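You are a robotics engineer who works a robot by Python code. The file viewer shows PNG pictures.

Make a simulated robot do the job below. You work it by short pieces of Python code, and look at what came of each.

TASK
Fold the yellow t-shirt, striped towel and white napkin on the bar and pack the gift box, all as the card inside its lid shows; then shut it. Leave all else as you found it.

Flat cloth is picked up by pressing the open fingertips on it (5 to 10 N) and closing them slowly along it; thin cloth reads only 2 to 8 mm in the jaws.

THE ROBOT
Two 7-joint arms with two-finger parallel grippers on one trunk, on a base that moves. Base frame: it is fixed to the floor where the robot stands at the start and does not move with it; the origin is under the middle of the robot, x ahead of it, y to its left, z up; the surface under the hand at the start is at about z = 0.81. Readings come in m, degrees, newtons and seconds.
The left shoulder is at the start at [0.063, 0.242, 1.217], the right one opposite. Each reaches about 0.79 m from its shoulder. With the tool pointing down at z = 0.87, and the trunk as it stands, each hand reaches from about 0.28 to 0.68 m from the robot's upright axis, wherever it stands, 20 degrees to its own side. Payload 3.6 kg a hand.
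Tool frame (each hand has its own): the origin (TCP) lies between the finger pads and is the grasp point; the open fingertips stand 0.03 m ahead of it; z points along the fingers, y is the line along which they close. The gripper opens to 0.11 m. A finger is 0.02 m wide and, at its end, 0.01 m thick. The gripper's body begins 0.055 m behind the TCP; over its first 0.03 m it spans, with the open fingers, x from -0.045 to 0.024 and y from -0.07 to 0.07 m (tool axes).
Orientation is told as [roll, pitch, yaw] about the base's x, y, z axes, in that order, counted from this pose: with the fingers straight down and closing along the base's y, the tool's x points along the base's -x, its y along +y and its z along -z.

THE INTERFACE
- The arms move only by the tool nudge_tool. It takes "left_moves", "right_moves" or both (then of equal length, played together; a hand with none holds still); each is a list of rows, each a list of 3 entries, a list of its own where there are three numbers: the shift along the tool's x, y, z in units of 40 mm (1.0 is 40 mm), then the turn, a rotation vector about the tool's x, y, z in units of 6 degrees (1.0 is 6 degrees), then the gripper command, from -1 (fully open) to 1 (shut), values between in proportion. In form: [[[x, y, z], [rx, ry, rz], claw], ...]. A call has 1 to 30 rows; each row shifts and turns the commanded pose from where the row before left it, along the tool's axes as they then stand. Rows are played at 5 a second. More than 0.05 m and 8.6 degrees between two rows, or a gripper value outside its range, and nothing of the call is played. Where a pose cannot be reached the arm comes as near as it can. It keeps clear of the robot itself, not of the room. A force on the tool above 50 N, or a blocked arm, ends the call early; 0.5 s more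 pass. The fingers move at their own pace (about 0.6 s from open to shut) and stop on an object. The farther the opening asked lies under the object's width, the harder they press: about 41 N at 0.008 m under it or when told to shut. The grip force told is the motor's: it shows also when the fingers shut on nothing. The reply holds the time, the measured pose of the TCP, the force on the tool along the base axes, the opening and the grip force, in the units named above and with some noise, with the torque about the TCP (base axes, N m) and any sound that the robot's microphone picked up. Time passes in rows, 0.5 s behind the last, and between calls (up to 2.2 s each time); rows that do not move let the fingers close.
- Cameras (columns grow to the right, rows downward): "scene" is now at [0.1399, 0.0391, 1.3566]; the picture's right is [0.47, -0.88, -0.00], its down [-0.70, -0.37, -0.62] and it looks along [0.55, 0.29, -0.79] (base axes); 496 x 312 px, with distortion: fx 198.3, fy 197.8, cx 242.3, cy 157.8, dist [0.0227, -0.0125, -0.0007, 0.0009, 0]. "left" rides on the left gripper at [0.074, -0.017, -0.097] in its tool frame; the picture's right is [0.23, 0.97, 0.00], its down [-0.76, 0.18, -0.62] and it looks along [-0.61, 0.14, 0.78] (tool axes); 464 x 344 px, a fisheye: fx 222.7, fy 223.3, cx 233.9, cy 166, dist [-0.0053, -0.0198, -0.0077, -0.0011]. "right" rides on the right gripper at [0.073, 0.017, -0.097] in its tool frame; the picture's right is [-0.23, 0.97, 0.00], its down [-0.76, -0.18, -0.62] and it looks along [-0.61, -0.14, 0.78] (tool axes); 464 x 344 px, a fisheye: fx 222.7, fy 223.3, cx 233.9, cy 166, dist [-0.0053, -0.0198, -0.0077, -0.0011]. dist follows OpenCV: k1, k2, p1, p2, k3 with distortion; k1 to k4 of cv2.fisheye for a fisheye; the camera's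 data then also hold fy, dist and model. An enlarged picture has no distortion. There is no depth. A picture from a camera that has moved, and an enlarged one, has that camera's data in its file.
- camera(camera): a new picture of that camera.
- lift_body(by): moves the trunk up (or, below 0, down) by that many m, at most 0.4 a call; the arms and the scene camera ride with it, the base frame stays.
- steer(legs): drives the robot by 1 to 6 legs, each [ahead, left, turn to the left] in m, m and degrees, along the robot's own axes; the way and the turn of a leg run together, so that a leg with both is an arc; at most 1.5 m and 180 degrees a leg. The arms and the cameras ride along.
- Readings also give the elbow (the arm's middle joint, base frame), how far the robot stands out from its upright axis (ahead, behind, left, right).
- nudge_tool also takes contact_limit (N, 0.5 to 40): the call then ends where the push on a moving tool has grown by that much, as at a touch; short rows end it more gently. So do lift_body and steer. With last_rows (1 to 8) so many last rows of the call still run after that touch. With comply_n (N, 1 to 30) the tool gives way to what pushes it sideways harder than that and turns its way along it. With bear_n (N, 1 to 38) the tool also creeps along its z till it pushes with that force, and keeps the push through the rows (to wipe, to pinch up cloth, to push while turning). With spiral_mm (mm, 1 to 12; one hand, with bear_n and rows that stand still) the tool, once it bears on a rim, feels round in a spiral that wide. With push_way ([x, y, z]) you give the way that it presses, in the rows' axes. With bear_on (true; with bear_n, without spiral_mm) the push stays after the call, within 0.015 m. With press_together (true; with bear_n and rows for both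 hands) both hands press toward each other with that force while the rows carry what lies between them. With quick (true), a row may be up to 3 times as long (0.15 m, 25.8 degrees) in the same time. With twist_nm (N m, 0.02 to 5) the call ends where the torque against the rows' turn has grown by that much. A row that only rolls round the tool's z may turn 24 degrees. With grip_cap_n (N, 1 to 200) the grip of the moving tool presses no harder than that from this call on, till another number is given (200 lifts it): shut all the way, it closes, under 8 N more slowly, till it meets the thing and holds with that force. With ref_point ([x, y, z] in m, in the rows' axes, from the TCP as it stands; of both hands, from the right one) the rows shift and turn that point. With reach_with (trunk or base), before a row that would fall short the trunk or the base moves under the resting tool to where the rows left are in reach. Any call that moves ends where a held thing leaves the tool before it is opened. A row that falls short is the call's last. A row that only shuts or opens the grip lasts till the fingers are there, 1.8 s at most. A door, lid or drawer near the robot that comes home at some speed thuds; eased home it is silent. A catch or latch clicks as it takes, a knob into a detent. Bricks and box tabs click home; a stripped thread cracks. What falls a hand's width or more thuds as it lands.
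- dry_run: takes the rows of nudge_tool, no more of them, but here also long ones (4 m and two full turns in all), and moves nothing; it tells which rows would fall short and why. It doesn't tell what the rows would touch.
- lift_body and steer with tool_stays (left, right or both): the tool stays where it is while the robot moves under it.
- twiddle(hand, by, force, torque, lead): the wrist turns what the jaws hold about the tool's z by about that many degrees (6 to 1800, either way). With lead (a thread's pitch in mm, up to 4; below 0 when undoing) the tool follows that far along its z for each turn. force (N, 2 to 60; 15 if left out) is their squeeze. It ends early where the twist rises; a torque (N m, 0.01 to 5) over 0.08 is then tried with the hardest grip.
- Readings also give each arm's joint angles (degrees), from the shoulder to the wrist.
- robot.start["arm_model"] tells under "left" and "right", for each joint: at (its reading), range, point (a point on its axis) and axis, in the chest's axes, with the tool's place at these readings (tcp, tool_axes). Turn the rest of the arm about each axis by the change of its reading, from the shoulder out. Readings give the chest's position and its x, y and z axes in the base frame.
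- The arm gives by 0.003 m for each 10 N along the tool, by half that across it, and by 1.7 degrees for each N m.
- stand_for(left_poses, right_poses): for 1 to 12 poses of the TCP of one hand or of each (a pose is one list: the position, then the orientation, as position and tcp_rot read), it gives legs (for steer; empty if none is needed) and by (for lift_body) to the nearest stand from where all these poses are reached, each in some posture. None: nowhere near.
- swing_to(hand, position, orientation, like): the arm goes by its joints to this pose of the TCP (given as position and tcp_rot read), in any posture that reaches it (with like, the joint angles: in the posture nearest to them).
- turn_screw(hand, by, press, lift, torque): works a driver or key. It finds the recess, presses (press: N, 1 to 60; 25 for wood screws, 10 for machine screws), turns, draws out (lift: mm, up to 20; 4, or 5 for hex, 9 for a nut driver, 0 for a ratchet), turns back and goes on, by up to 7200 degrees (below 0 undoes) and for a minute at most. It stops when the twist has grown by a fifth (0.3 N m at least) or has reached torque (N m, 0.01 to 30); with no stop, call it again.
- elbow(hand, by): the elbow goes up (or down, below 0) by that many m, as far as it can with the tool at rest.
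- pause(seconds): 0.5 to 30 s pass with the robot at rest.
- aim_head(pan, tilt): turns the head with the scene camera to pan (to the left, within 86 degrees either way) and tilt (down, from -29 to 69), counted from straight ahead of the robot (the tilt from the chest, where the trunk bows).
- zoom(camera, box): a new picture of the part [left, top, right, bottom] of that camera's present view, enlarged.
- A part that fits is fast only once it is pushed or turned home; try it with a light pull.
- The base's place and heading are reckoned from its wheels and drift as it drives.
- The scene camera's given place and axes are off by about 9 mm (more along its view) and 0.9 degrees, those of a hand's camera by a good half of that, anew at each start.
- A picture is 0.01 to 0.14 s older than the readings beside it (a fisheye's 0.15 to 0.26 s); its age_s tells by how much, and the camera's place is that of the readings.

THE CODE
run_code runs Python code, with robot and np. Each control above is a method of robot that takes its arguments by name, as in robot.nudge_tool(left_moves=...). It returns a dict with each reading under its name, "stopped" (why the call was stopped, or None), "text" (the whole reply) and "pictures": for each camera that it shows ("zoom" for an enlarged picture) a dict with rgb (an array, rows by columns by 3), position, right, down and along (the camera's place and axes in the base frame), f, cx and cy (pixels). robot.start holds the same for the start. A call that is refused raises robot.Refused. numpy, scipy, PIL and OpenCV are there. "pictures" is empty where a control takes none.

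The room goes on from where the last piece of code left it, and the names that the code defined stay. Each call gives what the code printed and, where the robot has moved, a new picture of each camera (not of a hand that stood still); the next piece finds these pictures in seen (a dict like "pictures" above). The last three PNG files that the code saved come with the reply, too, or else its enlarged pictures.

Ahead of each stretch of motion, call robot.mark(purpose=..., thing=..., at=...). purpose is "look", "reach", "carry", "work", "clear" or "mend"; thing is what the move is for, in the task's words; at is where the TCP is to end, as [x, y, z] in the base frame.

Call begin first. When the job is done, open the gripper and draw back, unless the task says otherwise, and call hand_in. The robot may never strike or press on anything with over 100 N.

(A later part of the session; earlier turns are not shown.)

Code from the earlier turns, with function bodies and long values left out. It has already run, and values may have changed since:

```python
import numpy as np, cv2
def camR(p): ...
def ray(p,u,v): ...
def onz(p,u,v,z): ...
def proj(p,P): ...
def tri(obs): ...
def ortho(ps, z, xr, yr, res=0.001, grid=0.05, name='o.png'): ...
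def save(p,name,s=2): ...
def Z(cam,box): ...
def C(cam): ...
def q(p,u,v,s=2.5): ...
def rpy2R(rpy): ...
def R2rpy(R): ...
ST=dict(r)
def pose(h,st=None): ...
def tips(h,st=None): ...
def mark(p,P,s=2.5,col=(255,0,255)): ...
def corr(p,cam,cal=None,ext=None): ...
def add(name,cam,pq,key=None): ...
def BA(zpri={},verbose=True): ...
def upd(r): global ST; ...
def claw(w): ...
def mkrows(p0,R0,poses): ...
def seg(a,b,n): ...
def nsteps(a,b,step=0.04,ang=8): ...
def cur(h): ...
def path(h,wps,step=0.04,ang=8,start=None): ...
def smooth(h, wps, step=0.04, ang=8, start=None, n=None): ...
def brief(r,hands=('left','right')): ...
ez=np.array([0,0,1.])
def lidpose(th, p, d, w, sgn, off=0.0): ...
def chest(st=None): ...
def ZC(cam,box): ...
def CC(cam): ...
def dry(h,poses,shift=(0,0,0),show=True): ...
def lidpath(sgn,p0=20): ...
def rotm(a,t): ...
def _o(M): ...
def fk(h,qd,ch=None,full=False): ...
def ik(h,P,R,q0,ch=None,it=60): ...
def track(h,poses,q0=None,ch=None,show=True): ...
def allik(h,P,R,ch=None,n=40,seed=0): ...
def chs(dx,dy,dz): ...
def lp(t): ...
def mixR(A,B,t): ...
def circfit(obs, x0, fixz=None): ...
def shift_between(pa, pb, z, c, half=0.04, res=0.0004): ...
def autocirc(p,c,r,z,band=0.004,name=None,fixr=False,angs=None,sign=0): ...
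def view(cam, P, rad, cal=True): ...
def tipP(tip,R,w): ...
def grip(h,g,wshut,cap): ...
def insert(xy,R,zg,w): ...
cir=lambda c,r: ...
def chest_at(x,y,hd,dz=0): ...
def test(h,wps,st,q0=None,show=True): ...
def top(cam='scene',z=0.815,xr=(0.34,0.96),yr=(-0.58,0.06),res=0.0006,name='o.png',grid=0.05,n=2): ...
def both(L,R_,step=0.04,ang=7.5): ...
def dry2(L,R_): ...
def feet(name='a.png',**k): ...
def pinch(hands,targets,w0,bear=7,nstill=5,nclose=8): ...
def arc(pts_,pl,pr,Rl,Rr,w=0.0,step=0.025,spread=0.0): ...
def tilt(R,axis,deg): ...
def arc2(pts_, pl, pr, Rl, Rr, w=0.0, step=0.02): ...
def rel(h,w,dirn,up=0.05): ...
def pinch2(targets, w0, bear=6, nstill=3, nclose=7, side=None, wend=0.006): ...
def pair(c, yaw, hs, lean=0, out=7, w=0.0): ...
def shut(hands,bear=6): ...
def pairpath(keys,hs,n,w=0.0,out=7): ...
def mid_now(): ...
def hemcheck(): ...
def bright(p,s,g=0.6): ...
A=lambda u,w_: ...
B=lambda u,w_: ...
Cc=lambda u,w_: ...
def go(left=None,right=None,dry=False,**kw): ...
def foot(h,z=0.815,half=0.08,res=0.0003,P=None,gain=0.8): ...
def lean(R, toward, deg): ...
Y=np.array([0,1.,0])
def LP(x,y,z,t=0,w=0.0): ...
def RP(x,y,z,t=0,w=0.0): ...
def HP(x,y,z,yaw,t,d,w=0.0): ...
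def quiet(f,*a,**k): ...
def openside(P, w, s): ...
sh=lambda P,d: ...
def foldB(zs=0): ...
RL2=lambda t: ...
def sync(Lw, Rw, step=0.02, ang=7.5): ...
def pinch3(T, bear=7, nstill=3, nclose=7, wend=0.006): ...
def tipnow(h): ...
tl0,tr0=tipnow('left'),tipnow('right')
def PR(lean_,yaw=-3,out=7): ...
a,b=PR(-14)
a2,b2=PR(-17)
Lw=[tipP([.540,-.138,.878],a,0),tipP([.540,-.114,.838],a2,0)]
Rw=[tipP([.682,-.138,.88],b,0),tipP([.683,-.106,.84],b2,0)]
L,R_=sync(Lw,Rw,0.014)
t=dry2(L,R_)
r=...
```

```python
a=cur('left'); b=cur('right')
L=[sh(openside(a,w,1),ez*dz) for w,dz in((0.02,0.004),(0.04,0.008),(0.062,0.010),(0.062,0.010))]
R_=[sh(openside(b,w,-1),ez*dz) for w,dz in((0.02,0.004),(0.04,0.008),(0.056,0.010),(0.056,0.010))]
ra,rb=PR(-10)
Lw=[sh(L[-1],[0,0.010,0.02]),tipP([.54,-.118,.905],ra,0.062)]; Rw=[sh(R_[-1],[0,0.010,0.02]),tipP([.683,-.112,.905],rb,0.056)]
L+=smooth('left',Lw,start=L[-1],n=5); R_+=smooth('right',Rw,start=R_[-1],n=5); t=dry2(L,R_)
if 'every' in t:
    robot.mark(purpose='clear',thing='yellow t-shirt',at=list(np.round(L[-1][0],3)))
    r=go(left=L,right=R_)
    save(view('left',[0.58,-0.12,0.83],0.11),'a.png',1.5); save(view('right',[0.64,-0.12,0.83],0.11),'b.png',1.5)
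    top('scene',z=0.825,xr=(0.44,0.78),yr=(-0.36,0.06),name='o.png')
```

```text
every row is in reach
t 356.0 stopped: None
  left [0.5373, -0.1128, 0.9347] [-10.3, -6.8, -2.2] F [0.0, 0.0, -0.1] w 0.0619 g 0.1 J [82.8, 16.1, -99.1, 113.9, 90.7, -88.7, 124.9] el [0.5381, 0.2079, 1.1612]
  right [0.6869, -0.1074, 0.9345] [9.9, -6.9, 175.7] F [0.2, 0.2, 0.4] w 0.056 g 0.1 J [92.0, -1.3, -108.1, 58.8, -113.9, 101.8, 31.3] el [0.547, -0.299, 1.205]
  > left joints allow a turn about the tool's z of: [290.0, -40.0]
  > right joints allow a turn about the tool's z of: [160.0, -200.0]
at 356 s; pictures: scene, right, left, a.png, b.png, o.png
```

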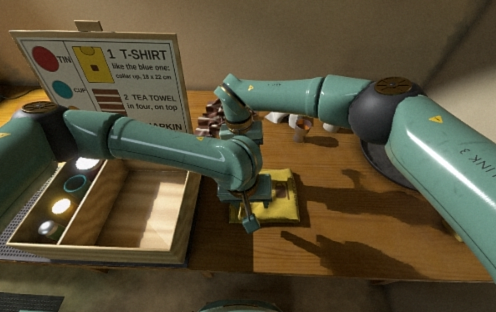

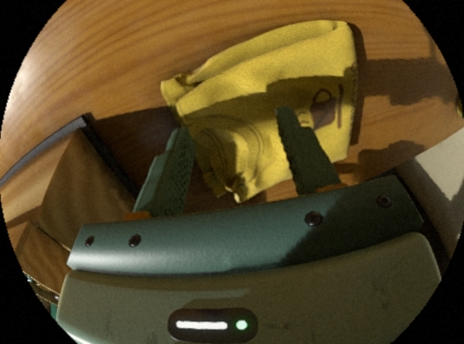

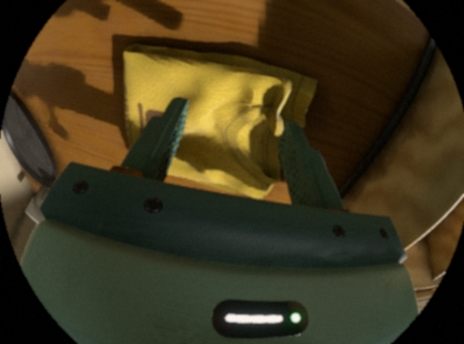

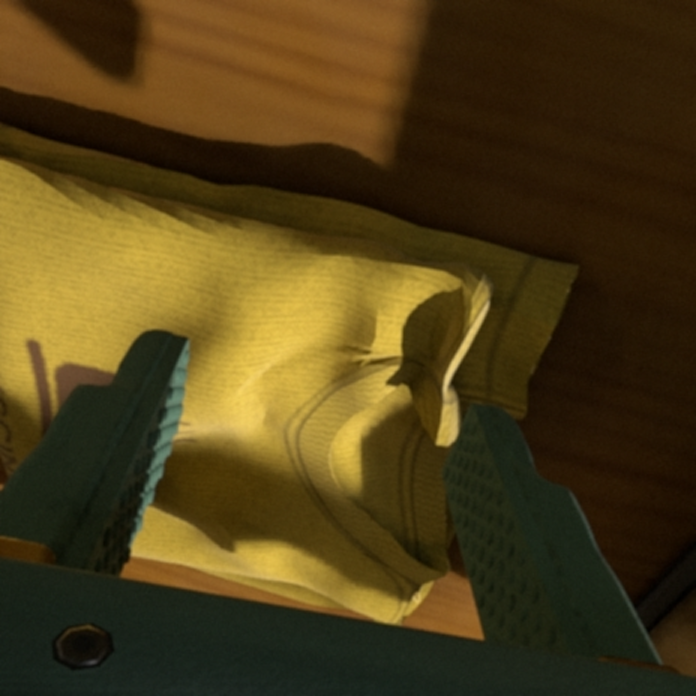

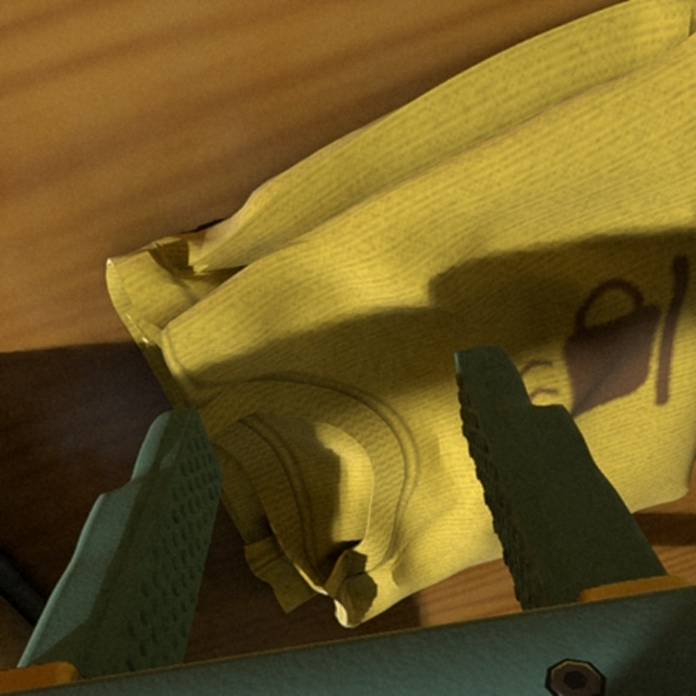

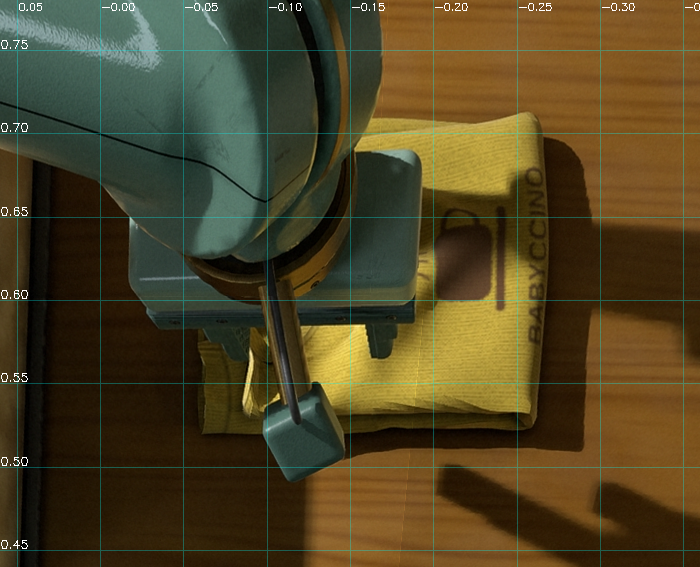

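```python
pa=view('left',[0.56,-0.09,0.83],0.055); save(pa,'a.png',2)
pb=view('right',[0.56,-0.09,0.83],0.055); save(pb,'b.png',2)
pc=view('right',[0.68,-0.09,0.83],0.055); save(pc,'c.png',2)
```

```text
at 356 s; pictures: a.png, b.png, c.png
```

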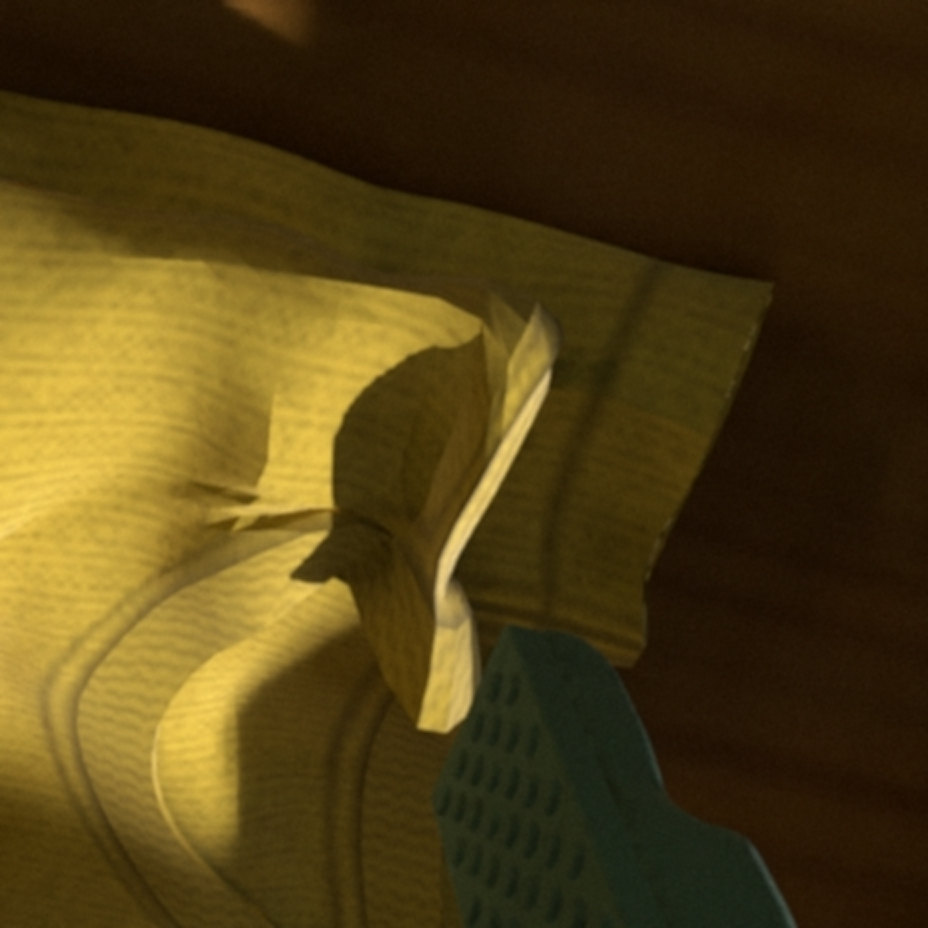

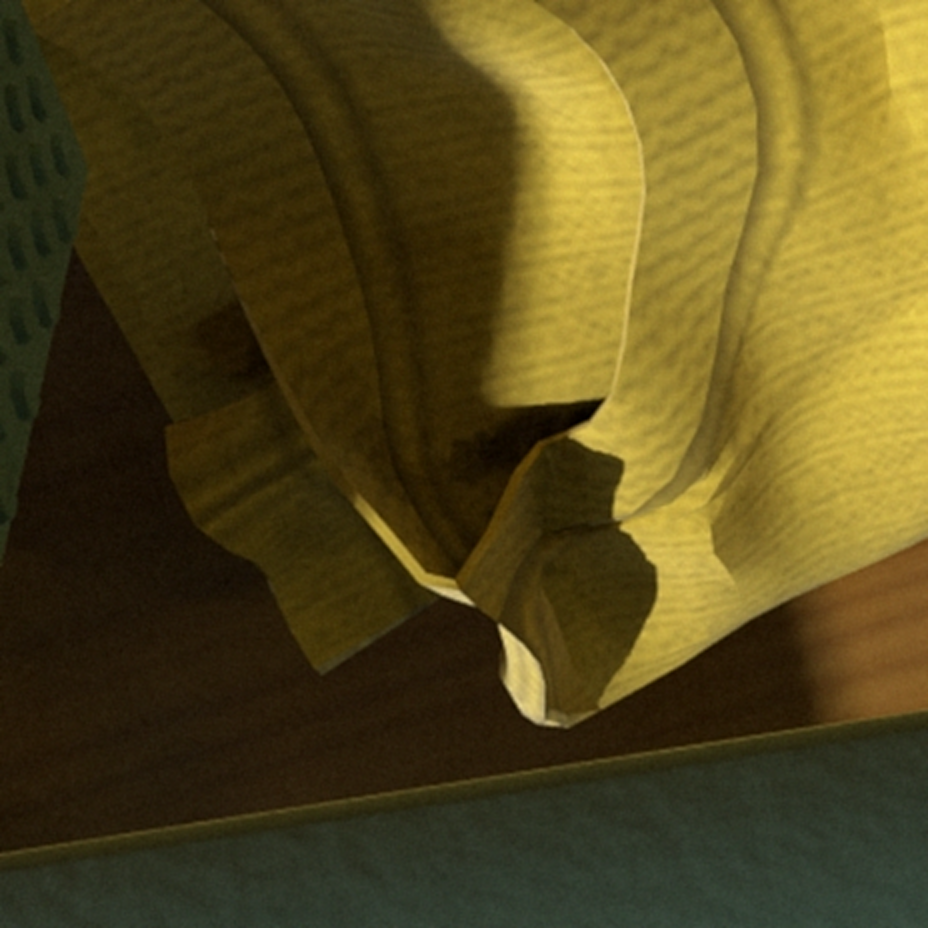

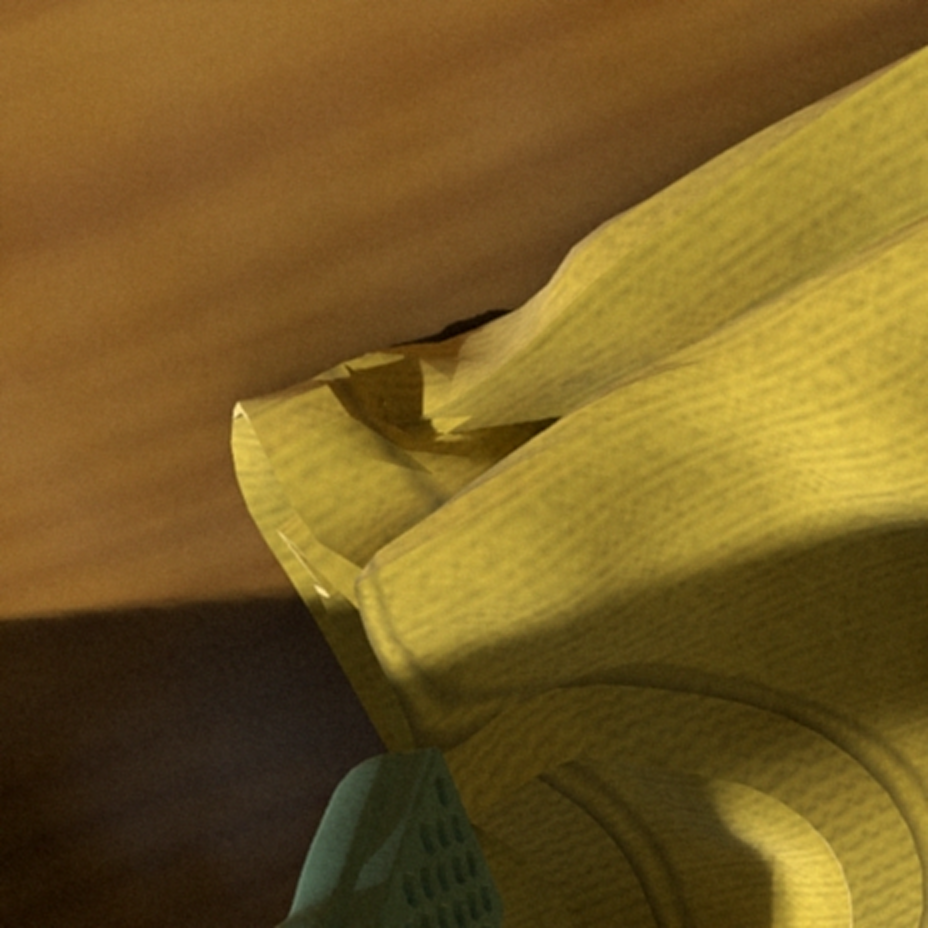

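```python
for nm,a,b in [('collar tip',(420,730),(455,582)),('hem corner',(772,284),(322,672)),('flap corner',(635,665),(166,428)),('neck',(155,750),(640,170)),('ear outer',(540,305),(545,722)),('seam',(445,585),(497,622))]:
    print(nm,tri([q(pa,*a,2),q(pb,*b,2)]))
for nm,uv,z in [('A hem corner',(236,408),0.822),('A shoulder',(360,580),0.835),('A shoulder',(360,580),0.828),('A collar',(415,750),0.83)]:
    print(nm,z,onz(*q(pc,*uv,2),z))
print(ST.keys())
```

```text
collar tip (array([ 0.5733, -0.0857,  0.8581]), [0.0003, 0.0003])
hem corner (array([ 0.5231, -0.0598,  0.8225]), [0.0006, 0.0006])
flap corner (array([ 0.576 , -0.0565,  0.8238]), [0.0012, 0.0012])
neck (array([ 0.6024, -0.1189,  0.8383]), [0.0002, 0.0002])
ear outer (array([ 0.5249, -0.0872,  0.8435]), [0.0007, 0.0007])
seam (array([ 0.5566, -0.0877,  0.8515]), [0.0003, 0.0003])
A hem corner 0.822 [ 0.7038 -0.0648  0.822 ]
A shoulder 0.835 [ 0.6827 -0.0713  0.835 ]
A shoulder 0.828 [ 0.6796 -0.0698  0.828 ]
A collar 0.83 [ 0.6534 -0.0656  0.83  ]
dict_keys(['stopped', 'text', 't', 'left_position', 'left_tcp_rot', 'left_contact_force', 'left_ft_torque', 'left_width', 'left_grip_force', 'left_joint angles', 'left_elbow', 'right_position', 'right_tcp_rot', 'right_contact_force', 'right_ft_torque', 'right_width', 'right_grip_force', 'right_joint angles', 'right_elbow', "left joints allow a turn about the tool's z of", "right joints allow a turn about the tool's z of", 'trunk travel left (down, up)', 'robot x, y, heading', 'stands out', 'chest position', 'chest axes', 'head pan, tilt', 'pictures'])
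at 356 s; pictures: none, as the robot has not moved
```

```python
ra,rb=PR(-7); ra2,rb2=PR(-9)
Lw=[tipP([.542,-.125,.868],ra,0.043),tipP([.542,-.122,.85],ra,0.043),tipP([.542,-.104,.843],ra,0.043),tipP([.541,-.094,.834],ra,0.043)]
Rw=[tipP([.679,-.10,.875],rb2,0.052),tipP([.677,-.090,.858],rb2,0.052),tipP([.676,-.087,.845],rb2,0.052),tipP([.676,-.086,.834],rb2,0.052)]
L,R_=sync(Lw,Rw,0.014); t=dry2(L,R_)
if 'every' in t:
    robot.mark(purpose='reach',thing='yellow t-shirt',at=[0.538,-0.09,0.85])
    r=go(left=L,right=R_)
    save(view('left',[0.55,-0.09,0.83],0.06),'a.png',1.5); save(view('right',[0.67,-0.09,0.83],0.06),'b.png',1.5)
```

```text
every row is in reach
t 357.8 stopped: None
  left [0.5366, -0.0899, 0.863] [-7.1, -7.0, -2.1] F [-0.2, 0.0, 0.0] w 0.0427 g 0.0 J [75.6, 17.2, -104.3, 109.2, 81.1, -85.4, 121.7] el [0.5239, 0.215, 1.122]
  right [0.6791, -0.0814, 0.8628] [9.0, -7.2, 176.4] F [0.1, 0.4, 0.5] w 0.0528 g 0.0 J [82.5, -8.7, -109.5, 46.0, -115.0, 95.4, 30.1] el [0.531, -0.2599, 1.155]
  > left joints allow a turn about the tool's z of: [300.0, -50.0]
  > right joints allow a turn about the tool's z of: [150.0, -200.0]
at 358 s; pictures: scene, right, left, a.png, b.png
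```

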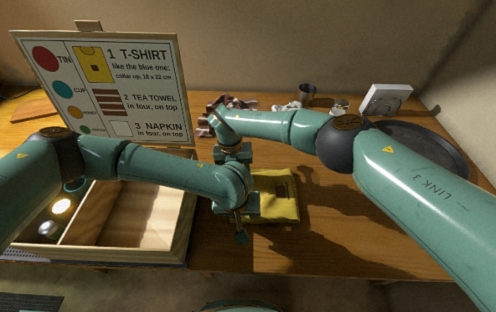

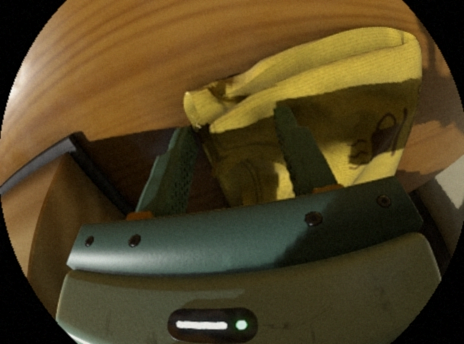

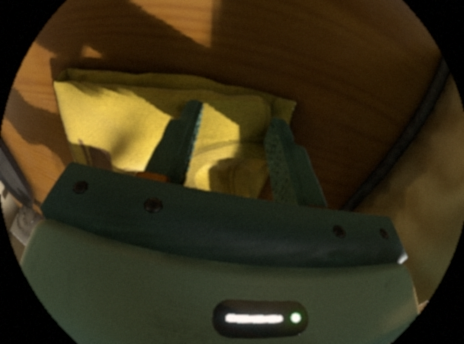

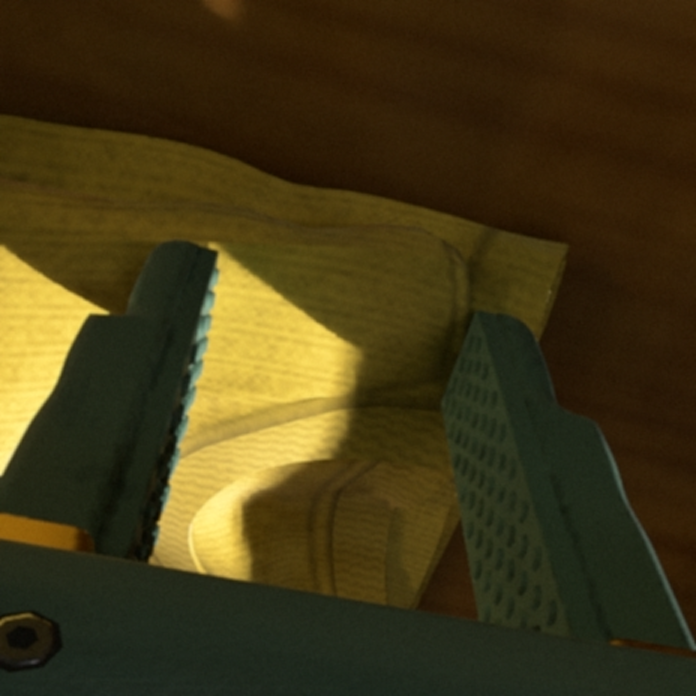

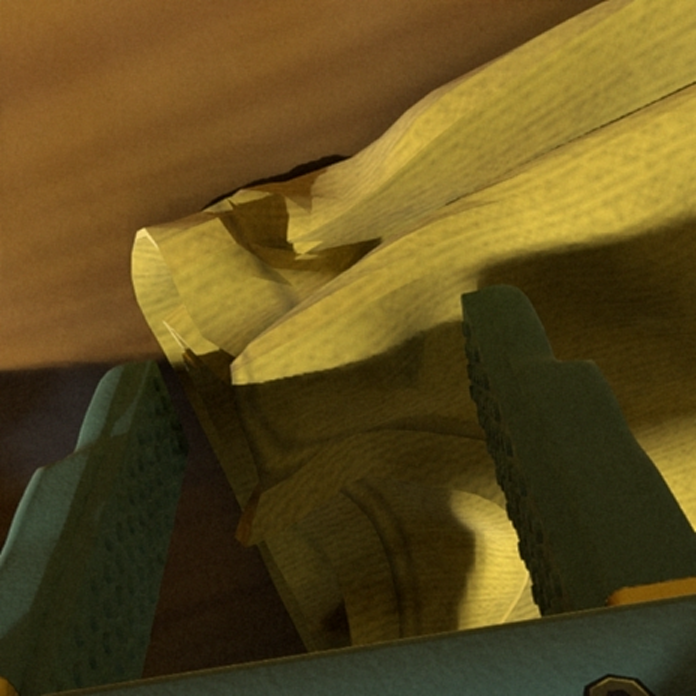

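```python
r=pinch3(dict(left=([.541,-.094,.826],ra,0.043,-1),right=([.676,-.0865,.824],rb2,0.052,1)),bear=8,wend=0.010)
print(r['stopped'])
if r['stopped']: shut(['left','right'])
tl0,tr0=tipnow('left'),tipnow('right'); print(tl0,tr0)
robot.mark(purpose='carry',thing='yellow t-shirt',at=[0.54,-0.12,0.9])
a,b=cur('left'),cur('right')
L=[a,a]+seg(a,sh(a,[0,-0.008,0.04]),3); R_=[b,b]+seg(b,sh(b,[0,-0.008,0.04]),3)
r=go(left=L,right=R_)
save(view('left',[0.55,-0.13,0.84],0.07),'a.png',1.5); save(view('right',[0.67,-0.13,0.84],0.07),'b.png',1.5)
```

```text
t 361.3 stopped: None
  left [0.5383, -0.108, 0.845] [-6.9, -7.1, -1.9] F [-0.6, 2.0, 8.6] w 0.007 g 22.9 J [73.2, 13.4, -104.5, 103.8, 79.3, -84.4, 120.9] el [0.5221, 0.194, 1.109]
  right [0.6774, -0.1036, 0.8487] [9.2, -6.6, 175.8] F [-0.1, 0.4, 8.1] w 0.0077 g 26.6 J [81.7, -4.7, -109.9, 50.3, -115.9, 92.9, 32.6] el [0.533, -0.2811, 1.149]
  > left joints allow a turn about the tool's z of: [300.0, -50.0]
  > right joints allow a turn about the tool's z of: [150.0, -200.0]
None
[ 0.5419 -0.1117  0.8154] [ 0.6737 -0.1081  0.8193]
t 362.6 stopped: None
  left [0.5383, -0.1166, 0.883] [-7.0, -7.0, -2.0] F [0.0, 0.1, -0.3] w 0.0066 g 21.2 J [77.7, 12.7, -102.8, 107.1, 85.3, -88.0, 124.0] el [0.532, 0.19, 1.1321]
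  right [0.6775, -0.1127, 0.8858] [9.0, -6.7, 175.8] F [0.1, -0.1, 0.2] w 0.0073 g 26.2 J [86.7, -0.5, -109.2, 59.0, -115.2, 95.7, 34.6] el [0.543, -0.304, 1.1759]
  > left joints allow a turn about the tool's z of: [290.0, -50.0]
  > right joints allow a turn about the tool's z of: [150.0, -210.0]
at 363 s; pictures: scene, right, left, a.png, b.png
```

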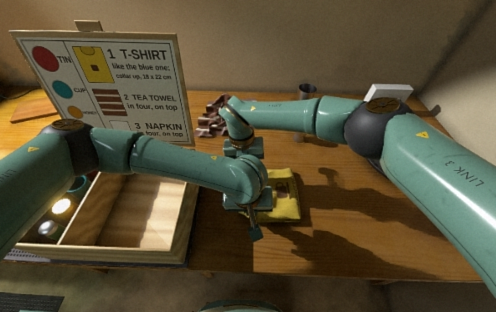

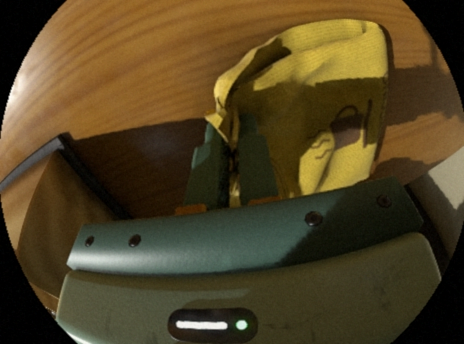

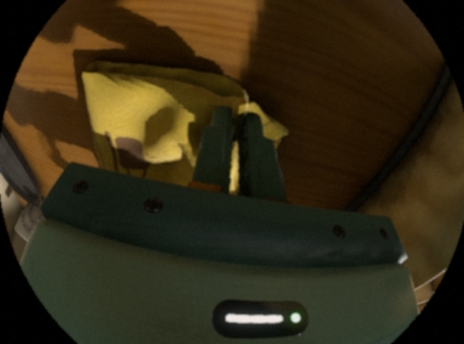

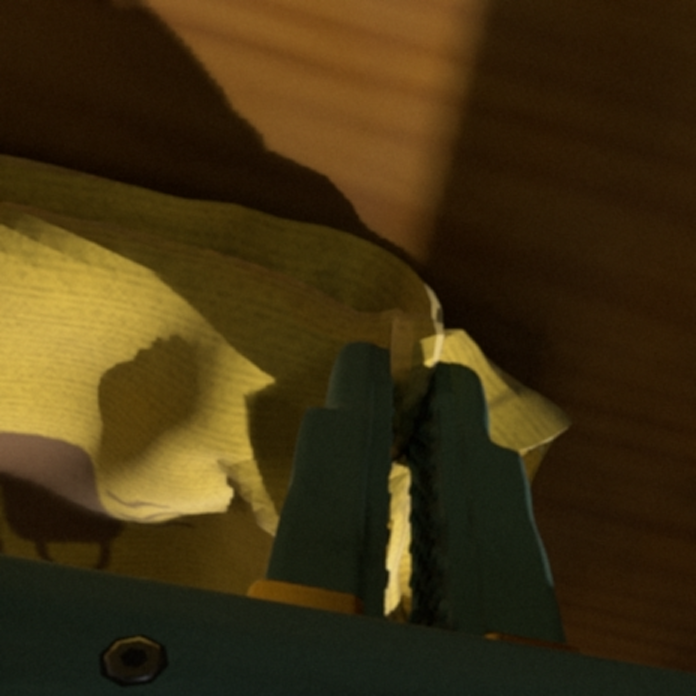

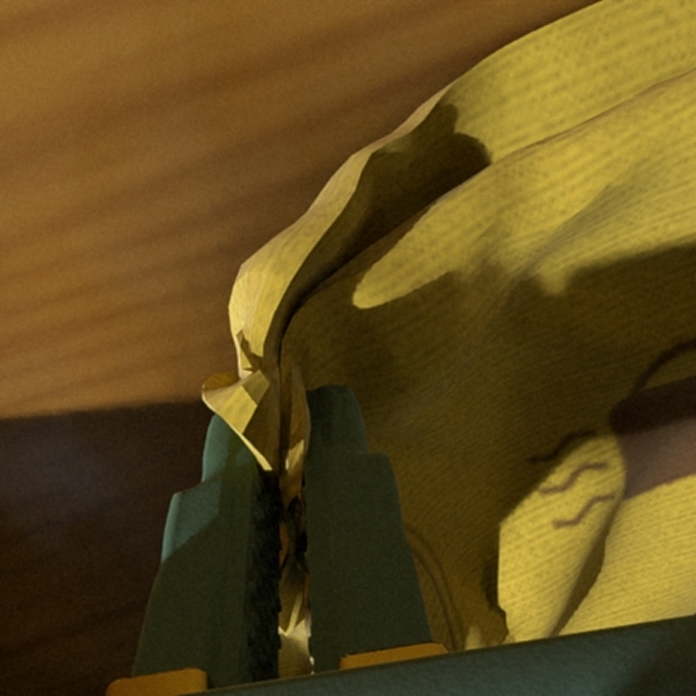

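```python
tl0,tr0=tipnow('left'),tipnow('right'); m0=(tl0+tr0)/2; hs=np.linalg.norm(tl0-tr0)/2; y0=np.degrees(np.arctan2(*(tr0-tl0)[[1,0]])); print(m0,hs,y0,ST['robot x, y, heading'],ST['chest position'])
keys=[(m0,y0,-8),([0.605,-0.16,0.93],0,0),([0.60,-0.18,1.01],-8,6),([0.56,-0.14,1.10],-48,8),([0.52,-0.09,1.135],-92,8)]
Lf,Rf=pairpath(keys,hs+0.001,0); print(len(Lf)); t=dry2(Lf,Rf)
k2=[([0.52,-0.09,1.135],-92,8),([0.485,-0.09,1.06],-92,8),([0.485,-0.09,0.99],-92,8),([0.56,-0.09,0.93],-92,14),([0.63,-0.09,0.865],-92,20)]
for dx in (0,0.03,0.06):
    k3=[([k[0][0]+dx,k[0][1],k[0][2]],k[1],k[2]) for k in k2]; k3[0]=k2[0]
    L2,R2=pairpath(k3,hs+0.001,12); print(dx); go(left=Lf[1::2]+[Lf[-1]]+L2,right=Rf[1::2]+[Rf[-1]]+R2,dry=True)
```

```text
[ 0.6078 -0.1188  0.8549] 0.06599103736001426 1.4127858539550748 [0.1804, -0.0883, -0.3] [0.2187, -0.091, 1.2377]
21
every row is in reach
0
every row is in reach
0.03
every row is in reach
0.06
every row is in reach
at 364 s; pictures: scene
```

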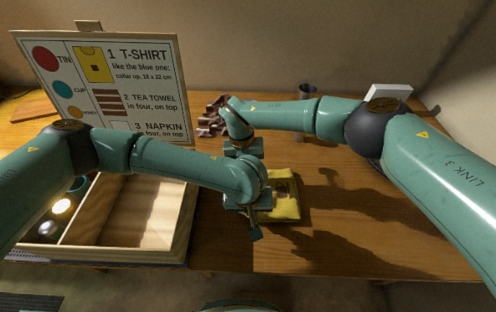

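```python
robot.mark(purpose='carry',thing='yellow t-shirt',at=[0.52,-0.02,1.165])
r=go(left=Lf,right=Rf)
save(view('scene',[0.52,-0.09,1.05],0.14),'a.png',2)
save(view('left',[0.52,-0.06,1.03],0.1),'b.png',1.3); save(view('right',[0.52,-0.12,1.03],0.1),'c.png',1.3)
```

```text
t 368.4 stopped: None
  left [0.5191, -0.0192, 1.1641] [8.0, -6.9, -92.9] F [-0.2, 0.1, -0.3] w 0.0053 g 41.0 J [95.3, 27.9, -64.4, 128.3, 144.6, -131.9, 56.4] el [0.5278, 0.2721, 1.2452]
  right [0.5135, -0.159, 1.1652] [-8.1, -6.6, 89.1] F [0.3, 0.0, 0.2] w 0.0073 g 25.7 J [108.8, 29.9, -77.7, 128.4, -116.0, 113.0, 154.2] el [0.512, -0.465, 1.306]
  > left joints allow a turn about the tool's z of: [250.0, -190.0]
  > right joints allow a turn about the tool's z of: [50.0, -330.0]
at 369 s; pictures: scene, right, left, a.png, b.png, c.png
```

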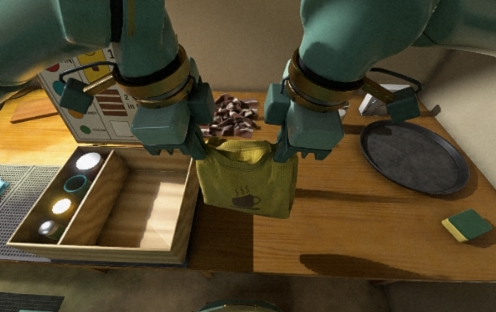

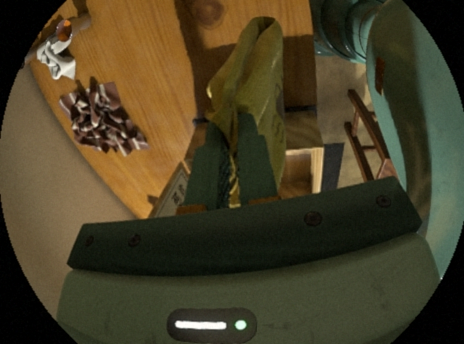

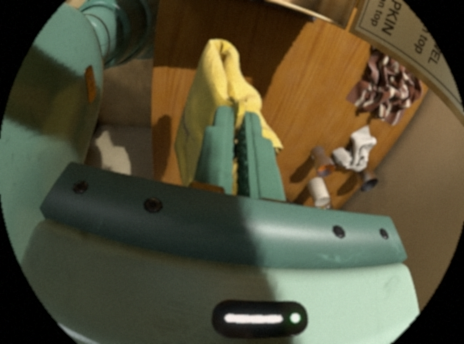

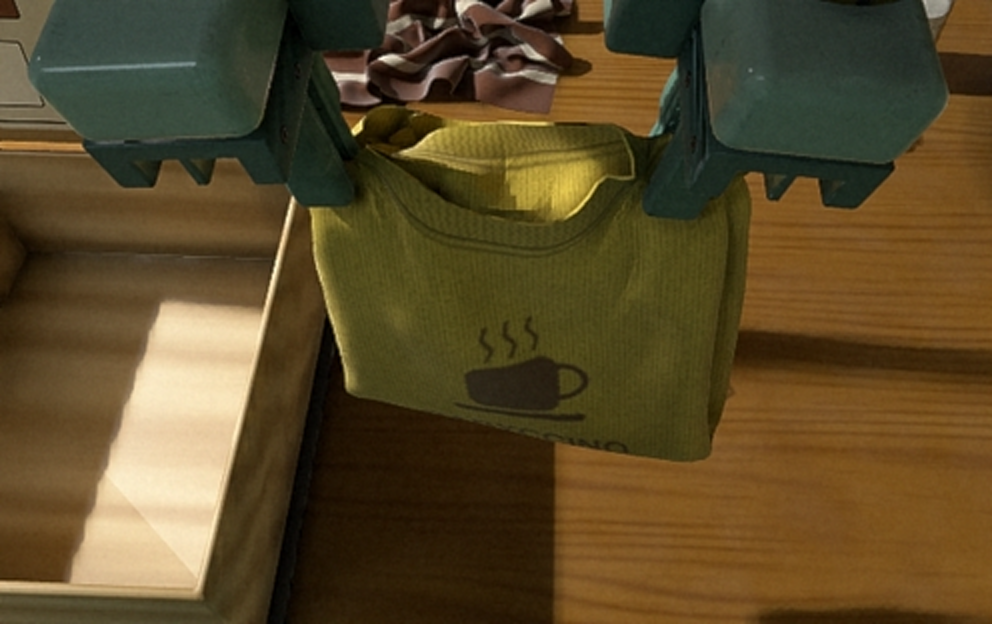

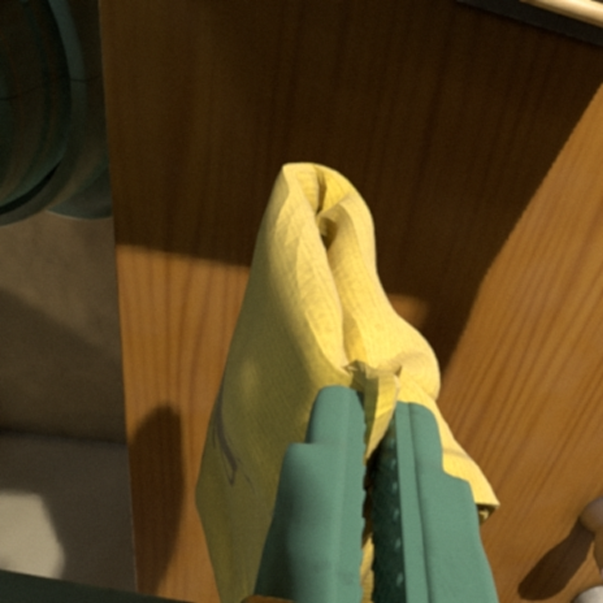

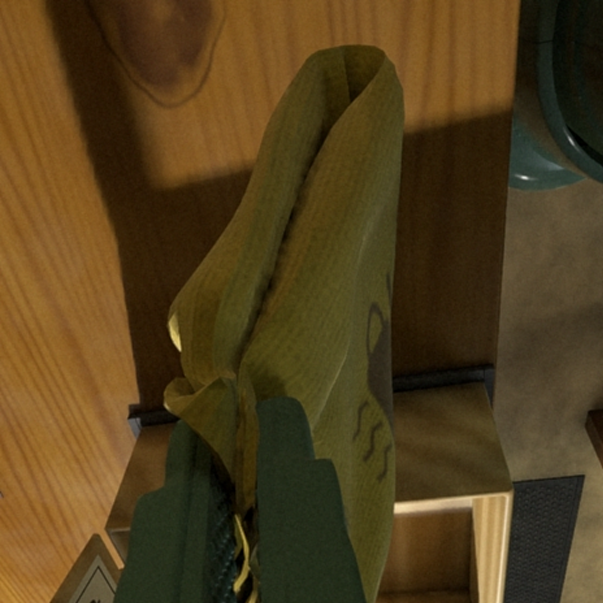

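```python
pa=view('scene',[0.52,-0.09,1.05],0.14); pb=view('left',[0.52,-0.06,1.03],0.1); pc=view('right',[0.52,-0.12,1.03],0.1)
print(tri([q(pa,348,392,2),q(pb,288,165,1.3)]),tri([q(pa,710,458,2),q(pc,380,48,1.3)]))
top('scene',z=0.938,xr=(0.38,0.76),yr=(0.0,0.44),name='o.png',grid=0.02)
```

```text
(array([ 0.5061, -0.0123,  0.9815]), [0.0013, 0.0013]) (array([ 0.4768, -0.1942,  0.974 ]), [0.0002, 0.0002])
at 369 s; pictures: o.png
```

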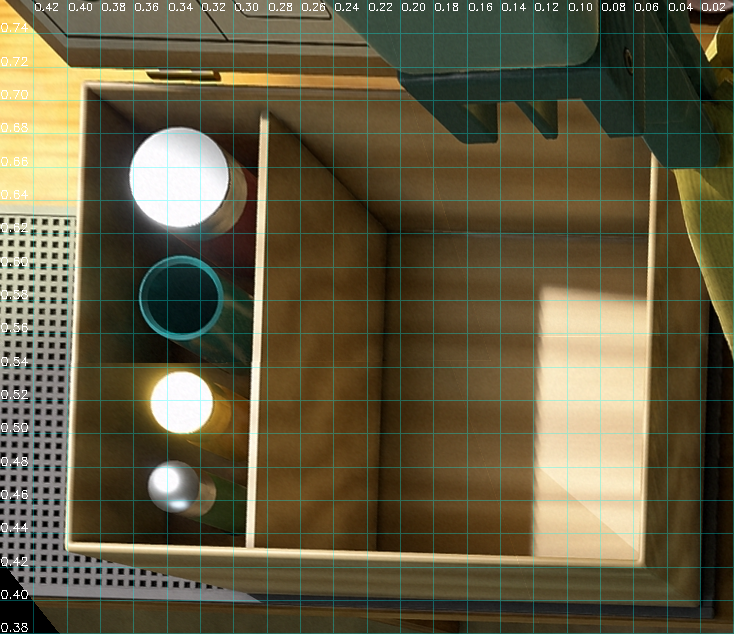

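```python
robot.mark(purpose='carry',thing='yellow t-shirt',at=[0.52,0.24,1.165])
r=upd(robot.steer(legs=[[0,0.26,0]])); brief(r,['left','right']); print(ST['robot x, y, heading'])
top('scene',z=0.938,xr=(0.38,0.76),yr=(0.0,0.44),name='o.png',grid=0.02)
top('right',z=0.938,xr=(0.38,0.76),yr=(0.0,0.3),name='a.png',grid=0.02)
top('left',z=0.925,xr=(0.38,0.76),yr=(0.1,0.44),name='b.png',grid=0.02)
```

```text
t 371.7 stopped: None
  left [0.5179, 0.2403, 1.1643] [8.0, -6.9, -92.5] F [-0.1, 0.3, -0.4] w 0.0053 g 41.0 J [95.4, 27.8, -64.5, 128.3, 144.6, -131.8, 56.5] el [0.5251, 0.531, 1.2461]
  right [0.5141, 0.1005, 1.165] [-8.0, -6.9, 89.3] F [0.2, 0.0, 0.3] w 0.0073 g 25.2 J [108.6, 30.1, -77.6, 128.4, -116.0, 112.8, 154.3] el [0.514, -0.2071, 1.3039]
[0.1818, 0.1666, -0.0]
at 373 s; pictures: scene, right, left, o.png, a.png, b.png
```

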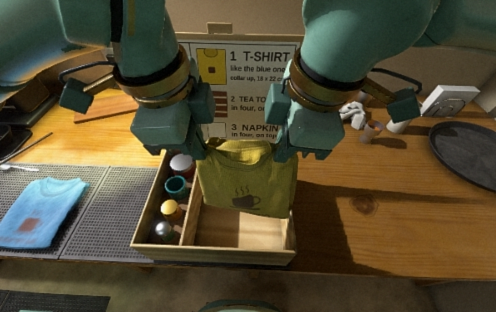

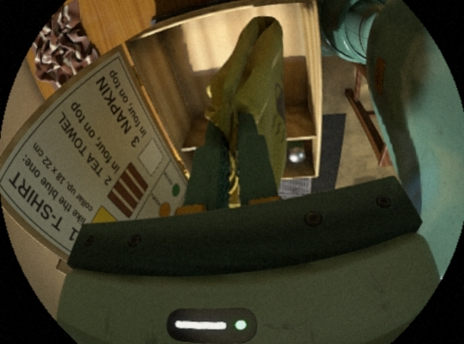

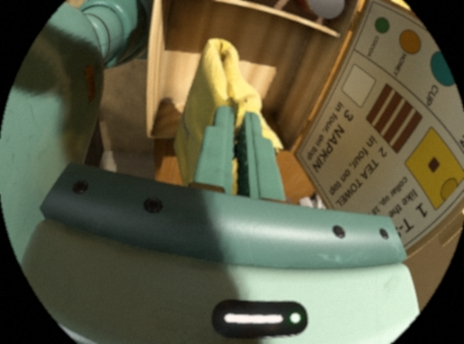

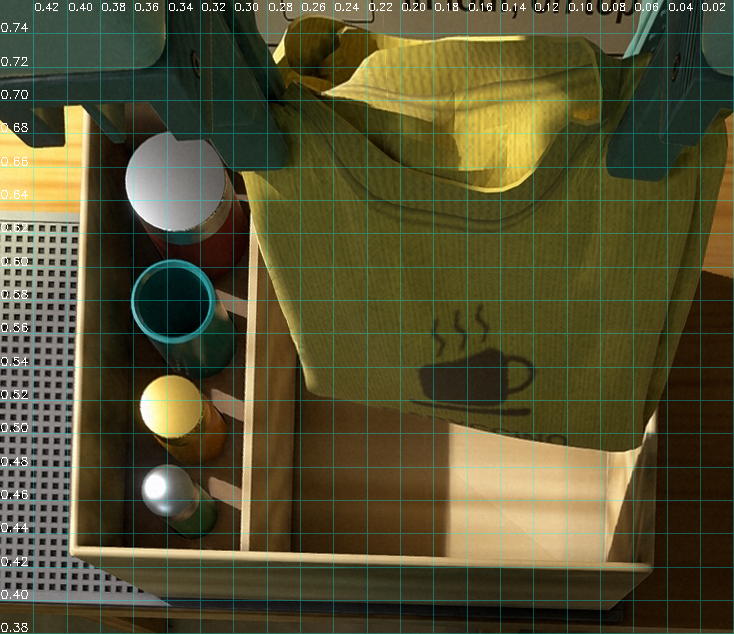

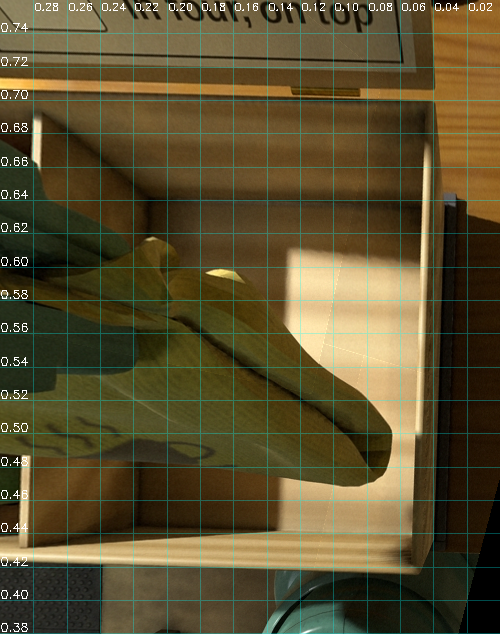

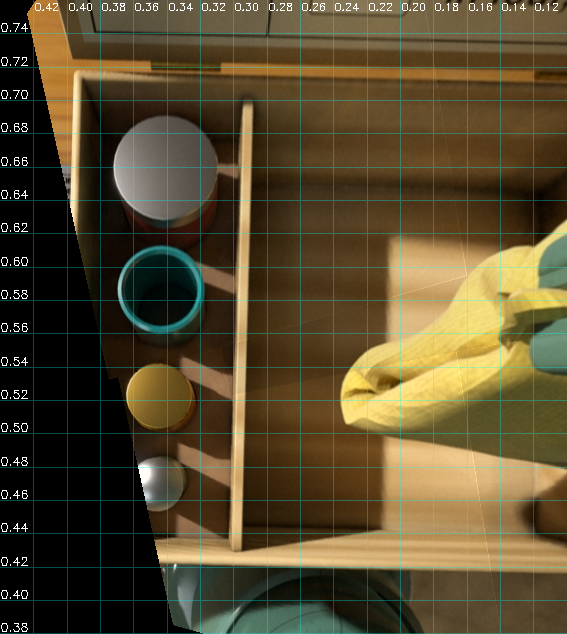

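```python
tl0,tr0=tipnow('left'),tipnow('right'); m0=(tl0+tr0)/2
keys=[(m0,-91.5,8),([0.493,0.186,1.085],-87,8),([0.49,0.187,0.99],-87,8),([0.53,0.185,0.968],-89,10),([0.585,0.181,0.927],-91,14),([0.622,0.177,0.868],-91.5,18)]
Lf,Rf=pairpath(keys,hs+0.001,22); t=dry2(Lf,Rf)
if 'every' in t:
    robot.mark(purpose='carry',thing='yellow t-shirt',at=list(np.round(Lf[-1][0],3)))
    r=go(left=Lf,right=Rf)
    save(view('scene',[0.55,0.17,0.84],0.15),'a.png',2)
    top('left',z=0.835,xr=(0.40,0.73),yr=(0.02,0.33),name='b.png',grid=0.02); top('right',z=0.835,xr=(0.40,0.73),yr=(0.02,0.33),name='c.png',grid=0.02)
```

```text
every row is in reach
t 378.4 stopped: None
  left [0.6144, 0.2464, 0.8965] [18.0, -6.6, -93.6] F [-0.6, 0.3, 0.0] w 0.0049 g 41.3 J [44.5, 26.3, -60.4, 112.4, 71.0, -112.1, 9.7] el [0.4289, 0.524, 1.0169]
  right [0.611, 0.1061, 0.8958] [-18.1, -6.7, 90.6] F [-0.4, 0.0, 0.4] w 0.0073 g 25.1 J [80.1, 27.3, -102.7, 111.3, -154.0, 83.8, 159.5] el [0.515, -0.1931, 1.1502]
  > left joints allow a turn about the tool's z of: [190.0, -190.0]
  > right joints allow a turn about the tool's z of: [20.0, -360.0]
at 379 s; pictures: scene, right, left, a.png, b.png, c.png
```

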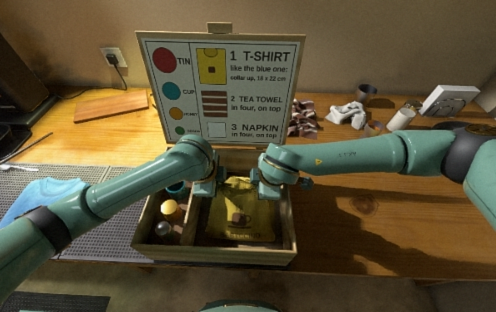

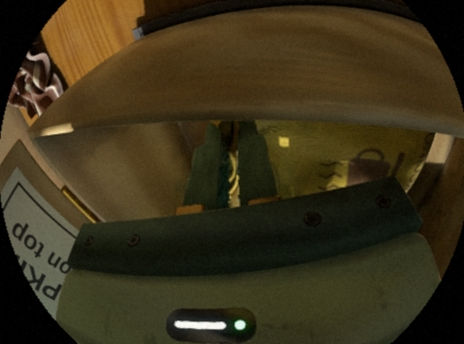

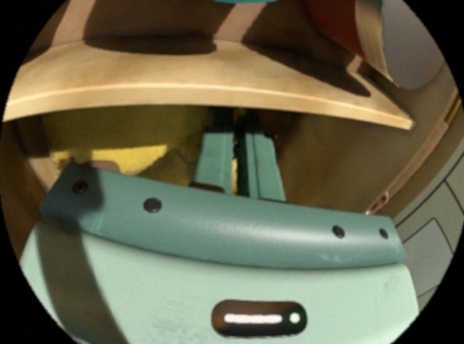

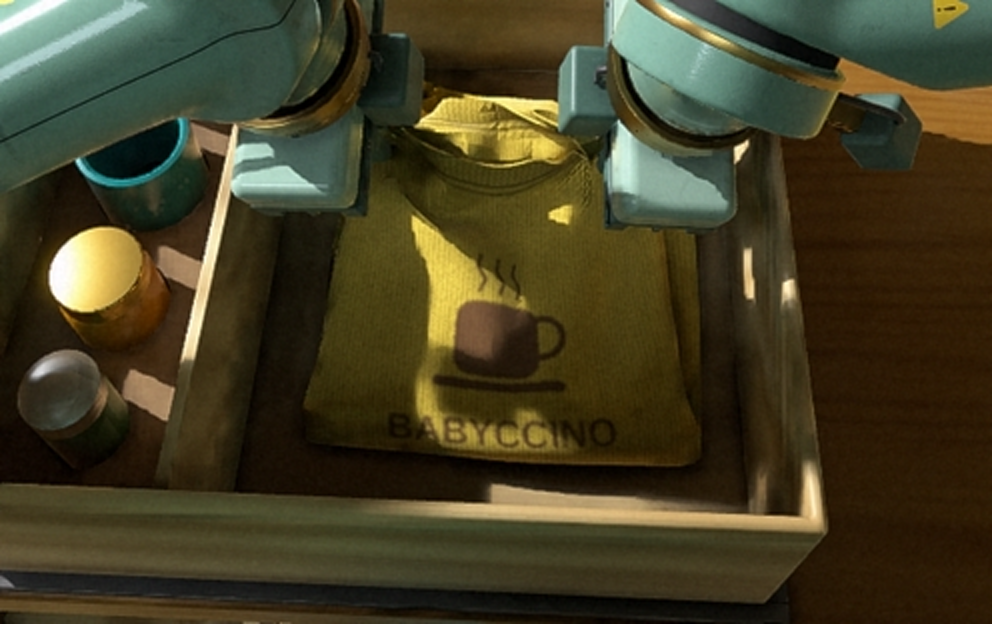

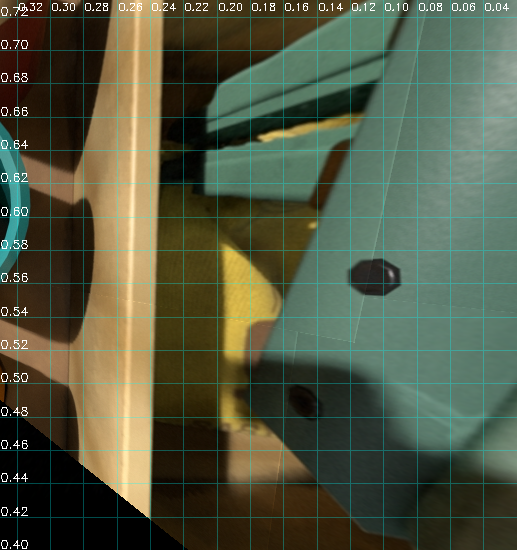

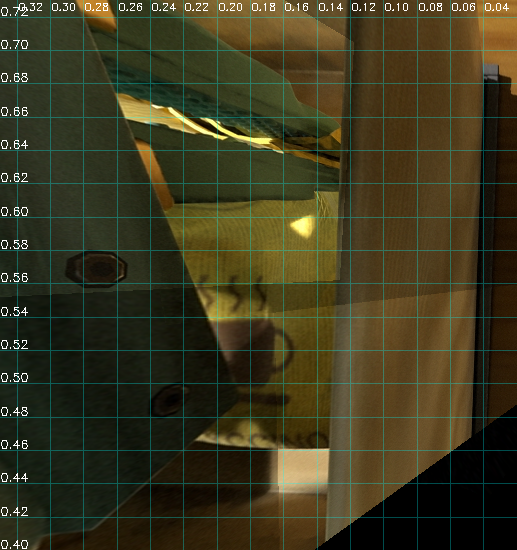

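```python
a=cur('left'); b=cur('right')
L=[openside(a,w,-1) for w in(0.022,0.04,0.055,0.055)]; R_=[openside(b,w,1) for w in(0.022,0.04,0.055,0.055)]
Lw=[sh(L[-1],[-0.002,0,0.035]),sh(L[-1],[-0.03,0.01,0.09]),sh(L[-1],[-0.07,0.05,0.15])]; Rw=[sh(R_[-1],[-0.002,0,0.035]),sh(R_[-1],[-0.03,-0.01,0.09]),sh(R_[-1],[-0.07,-0.06,0.15])]
L+=smooth('left',Lw,start=L[-1],n=8); R_+=smooth('right',Rw,start=R_[-1],n=8); t=dry2(L,R_)
if 'every' in t:
    robot.mark(purpose='clear',thing='yellow t-shirt',at=list(np.round(L[-1][0],3)))
    r=go(left=L,right=R_)
    save(view('scene',[0.56,0.17,0.84],0.14),'a.png',2)
    top('scene',z=0.838,xr=(0.42,0.73),yr=(0.02,0.33),res=0.0004,name='o.png',grid=0.02)
```

```text
every row is in reach
t 381.6 stopped: None
  left [0.5692, 0.2968, 1.0541] [17.9, -6.8, -93.4] F [-0.4, -0.3, -0.3] w 0.0549 g 0.0 J [67.1, 39.2, -59.3, 134.2, 110.9, -130.6, 36.5] el [0.4701, 0.5858, 1.125]
  right [0.5652, 0.0452, 1.0543] [-18.2, -6.7, 90.8] F [-0.2, -0.2, 0.4] w 0.0546 g 0.1 J [98.3, 42.7, -93.0, 134.7, -138.4, 98.3, 153.9] el [0.4858, -0.265, 1.2449]
  > left joints allow a turn about the tool's z of: [220.0, -140.0]
  > right joints allow a turn about the tool's z of: [40.0, -360.0]
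at 382 s; pictures: scene, right, left, a.png, o.png
```

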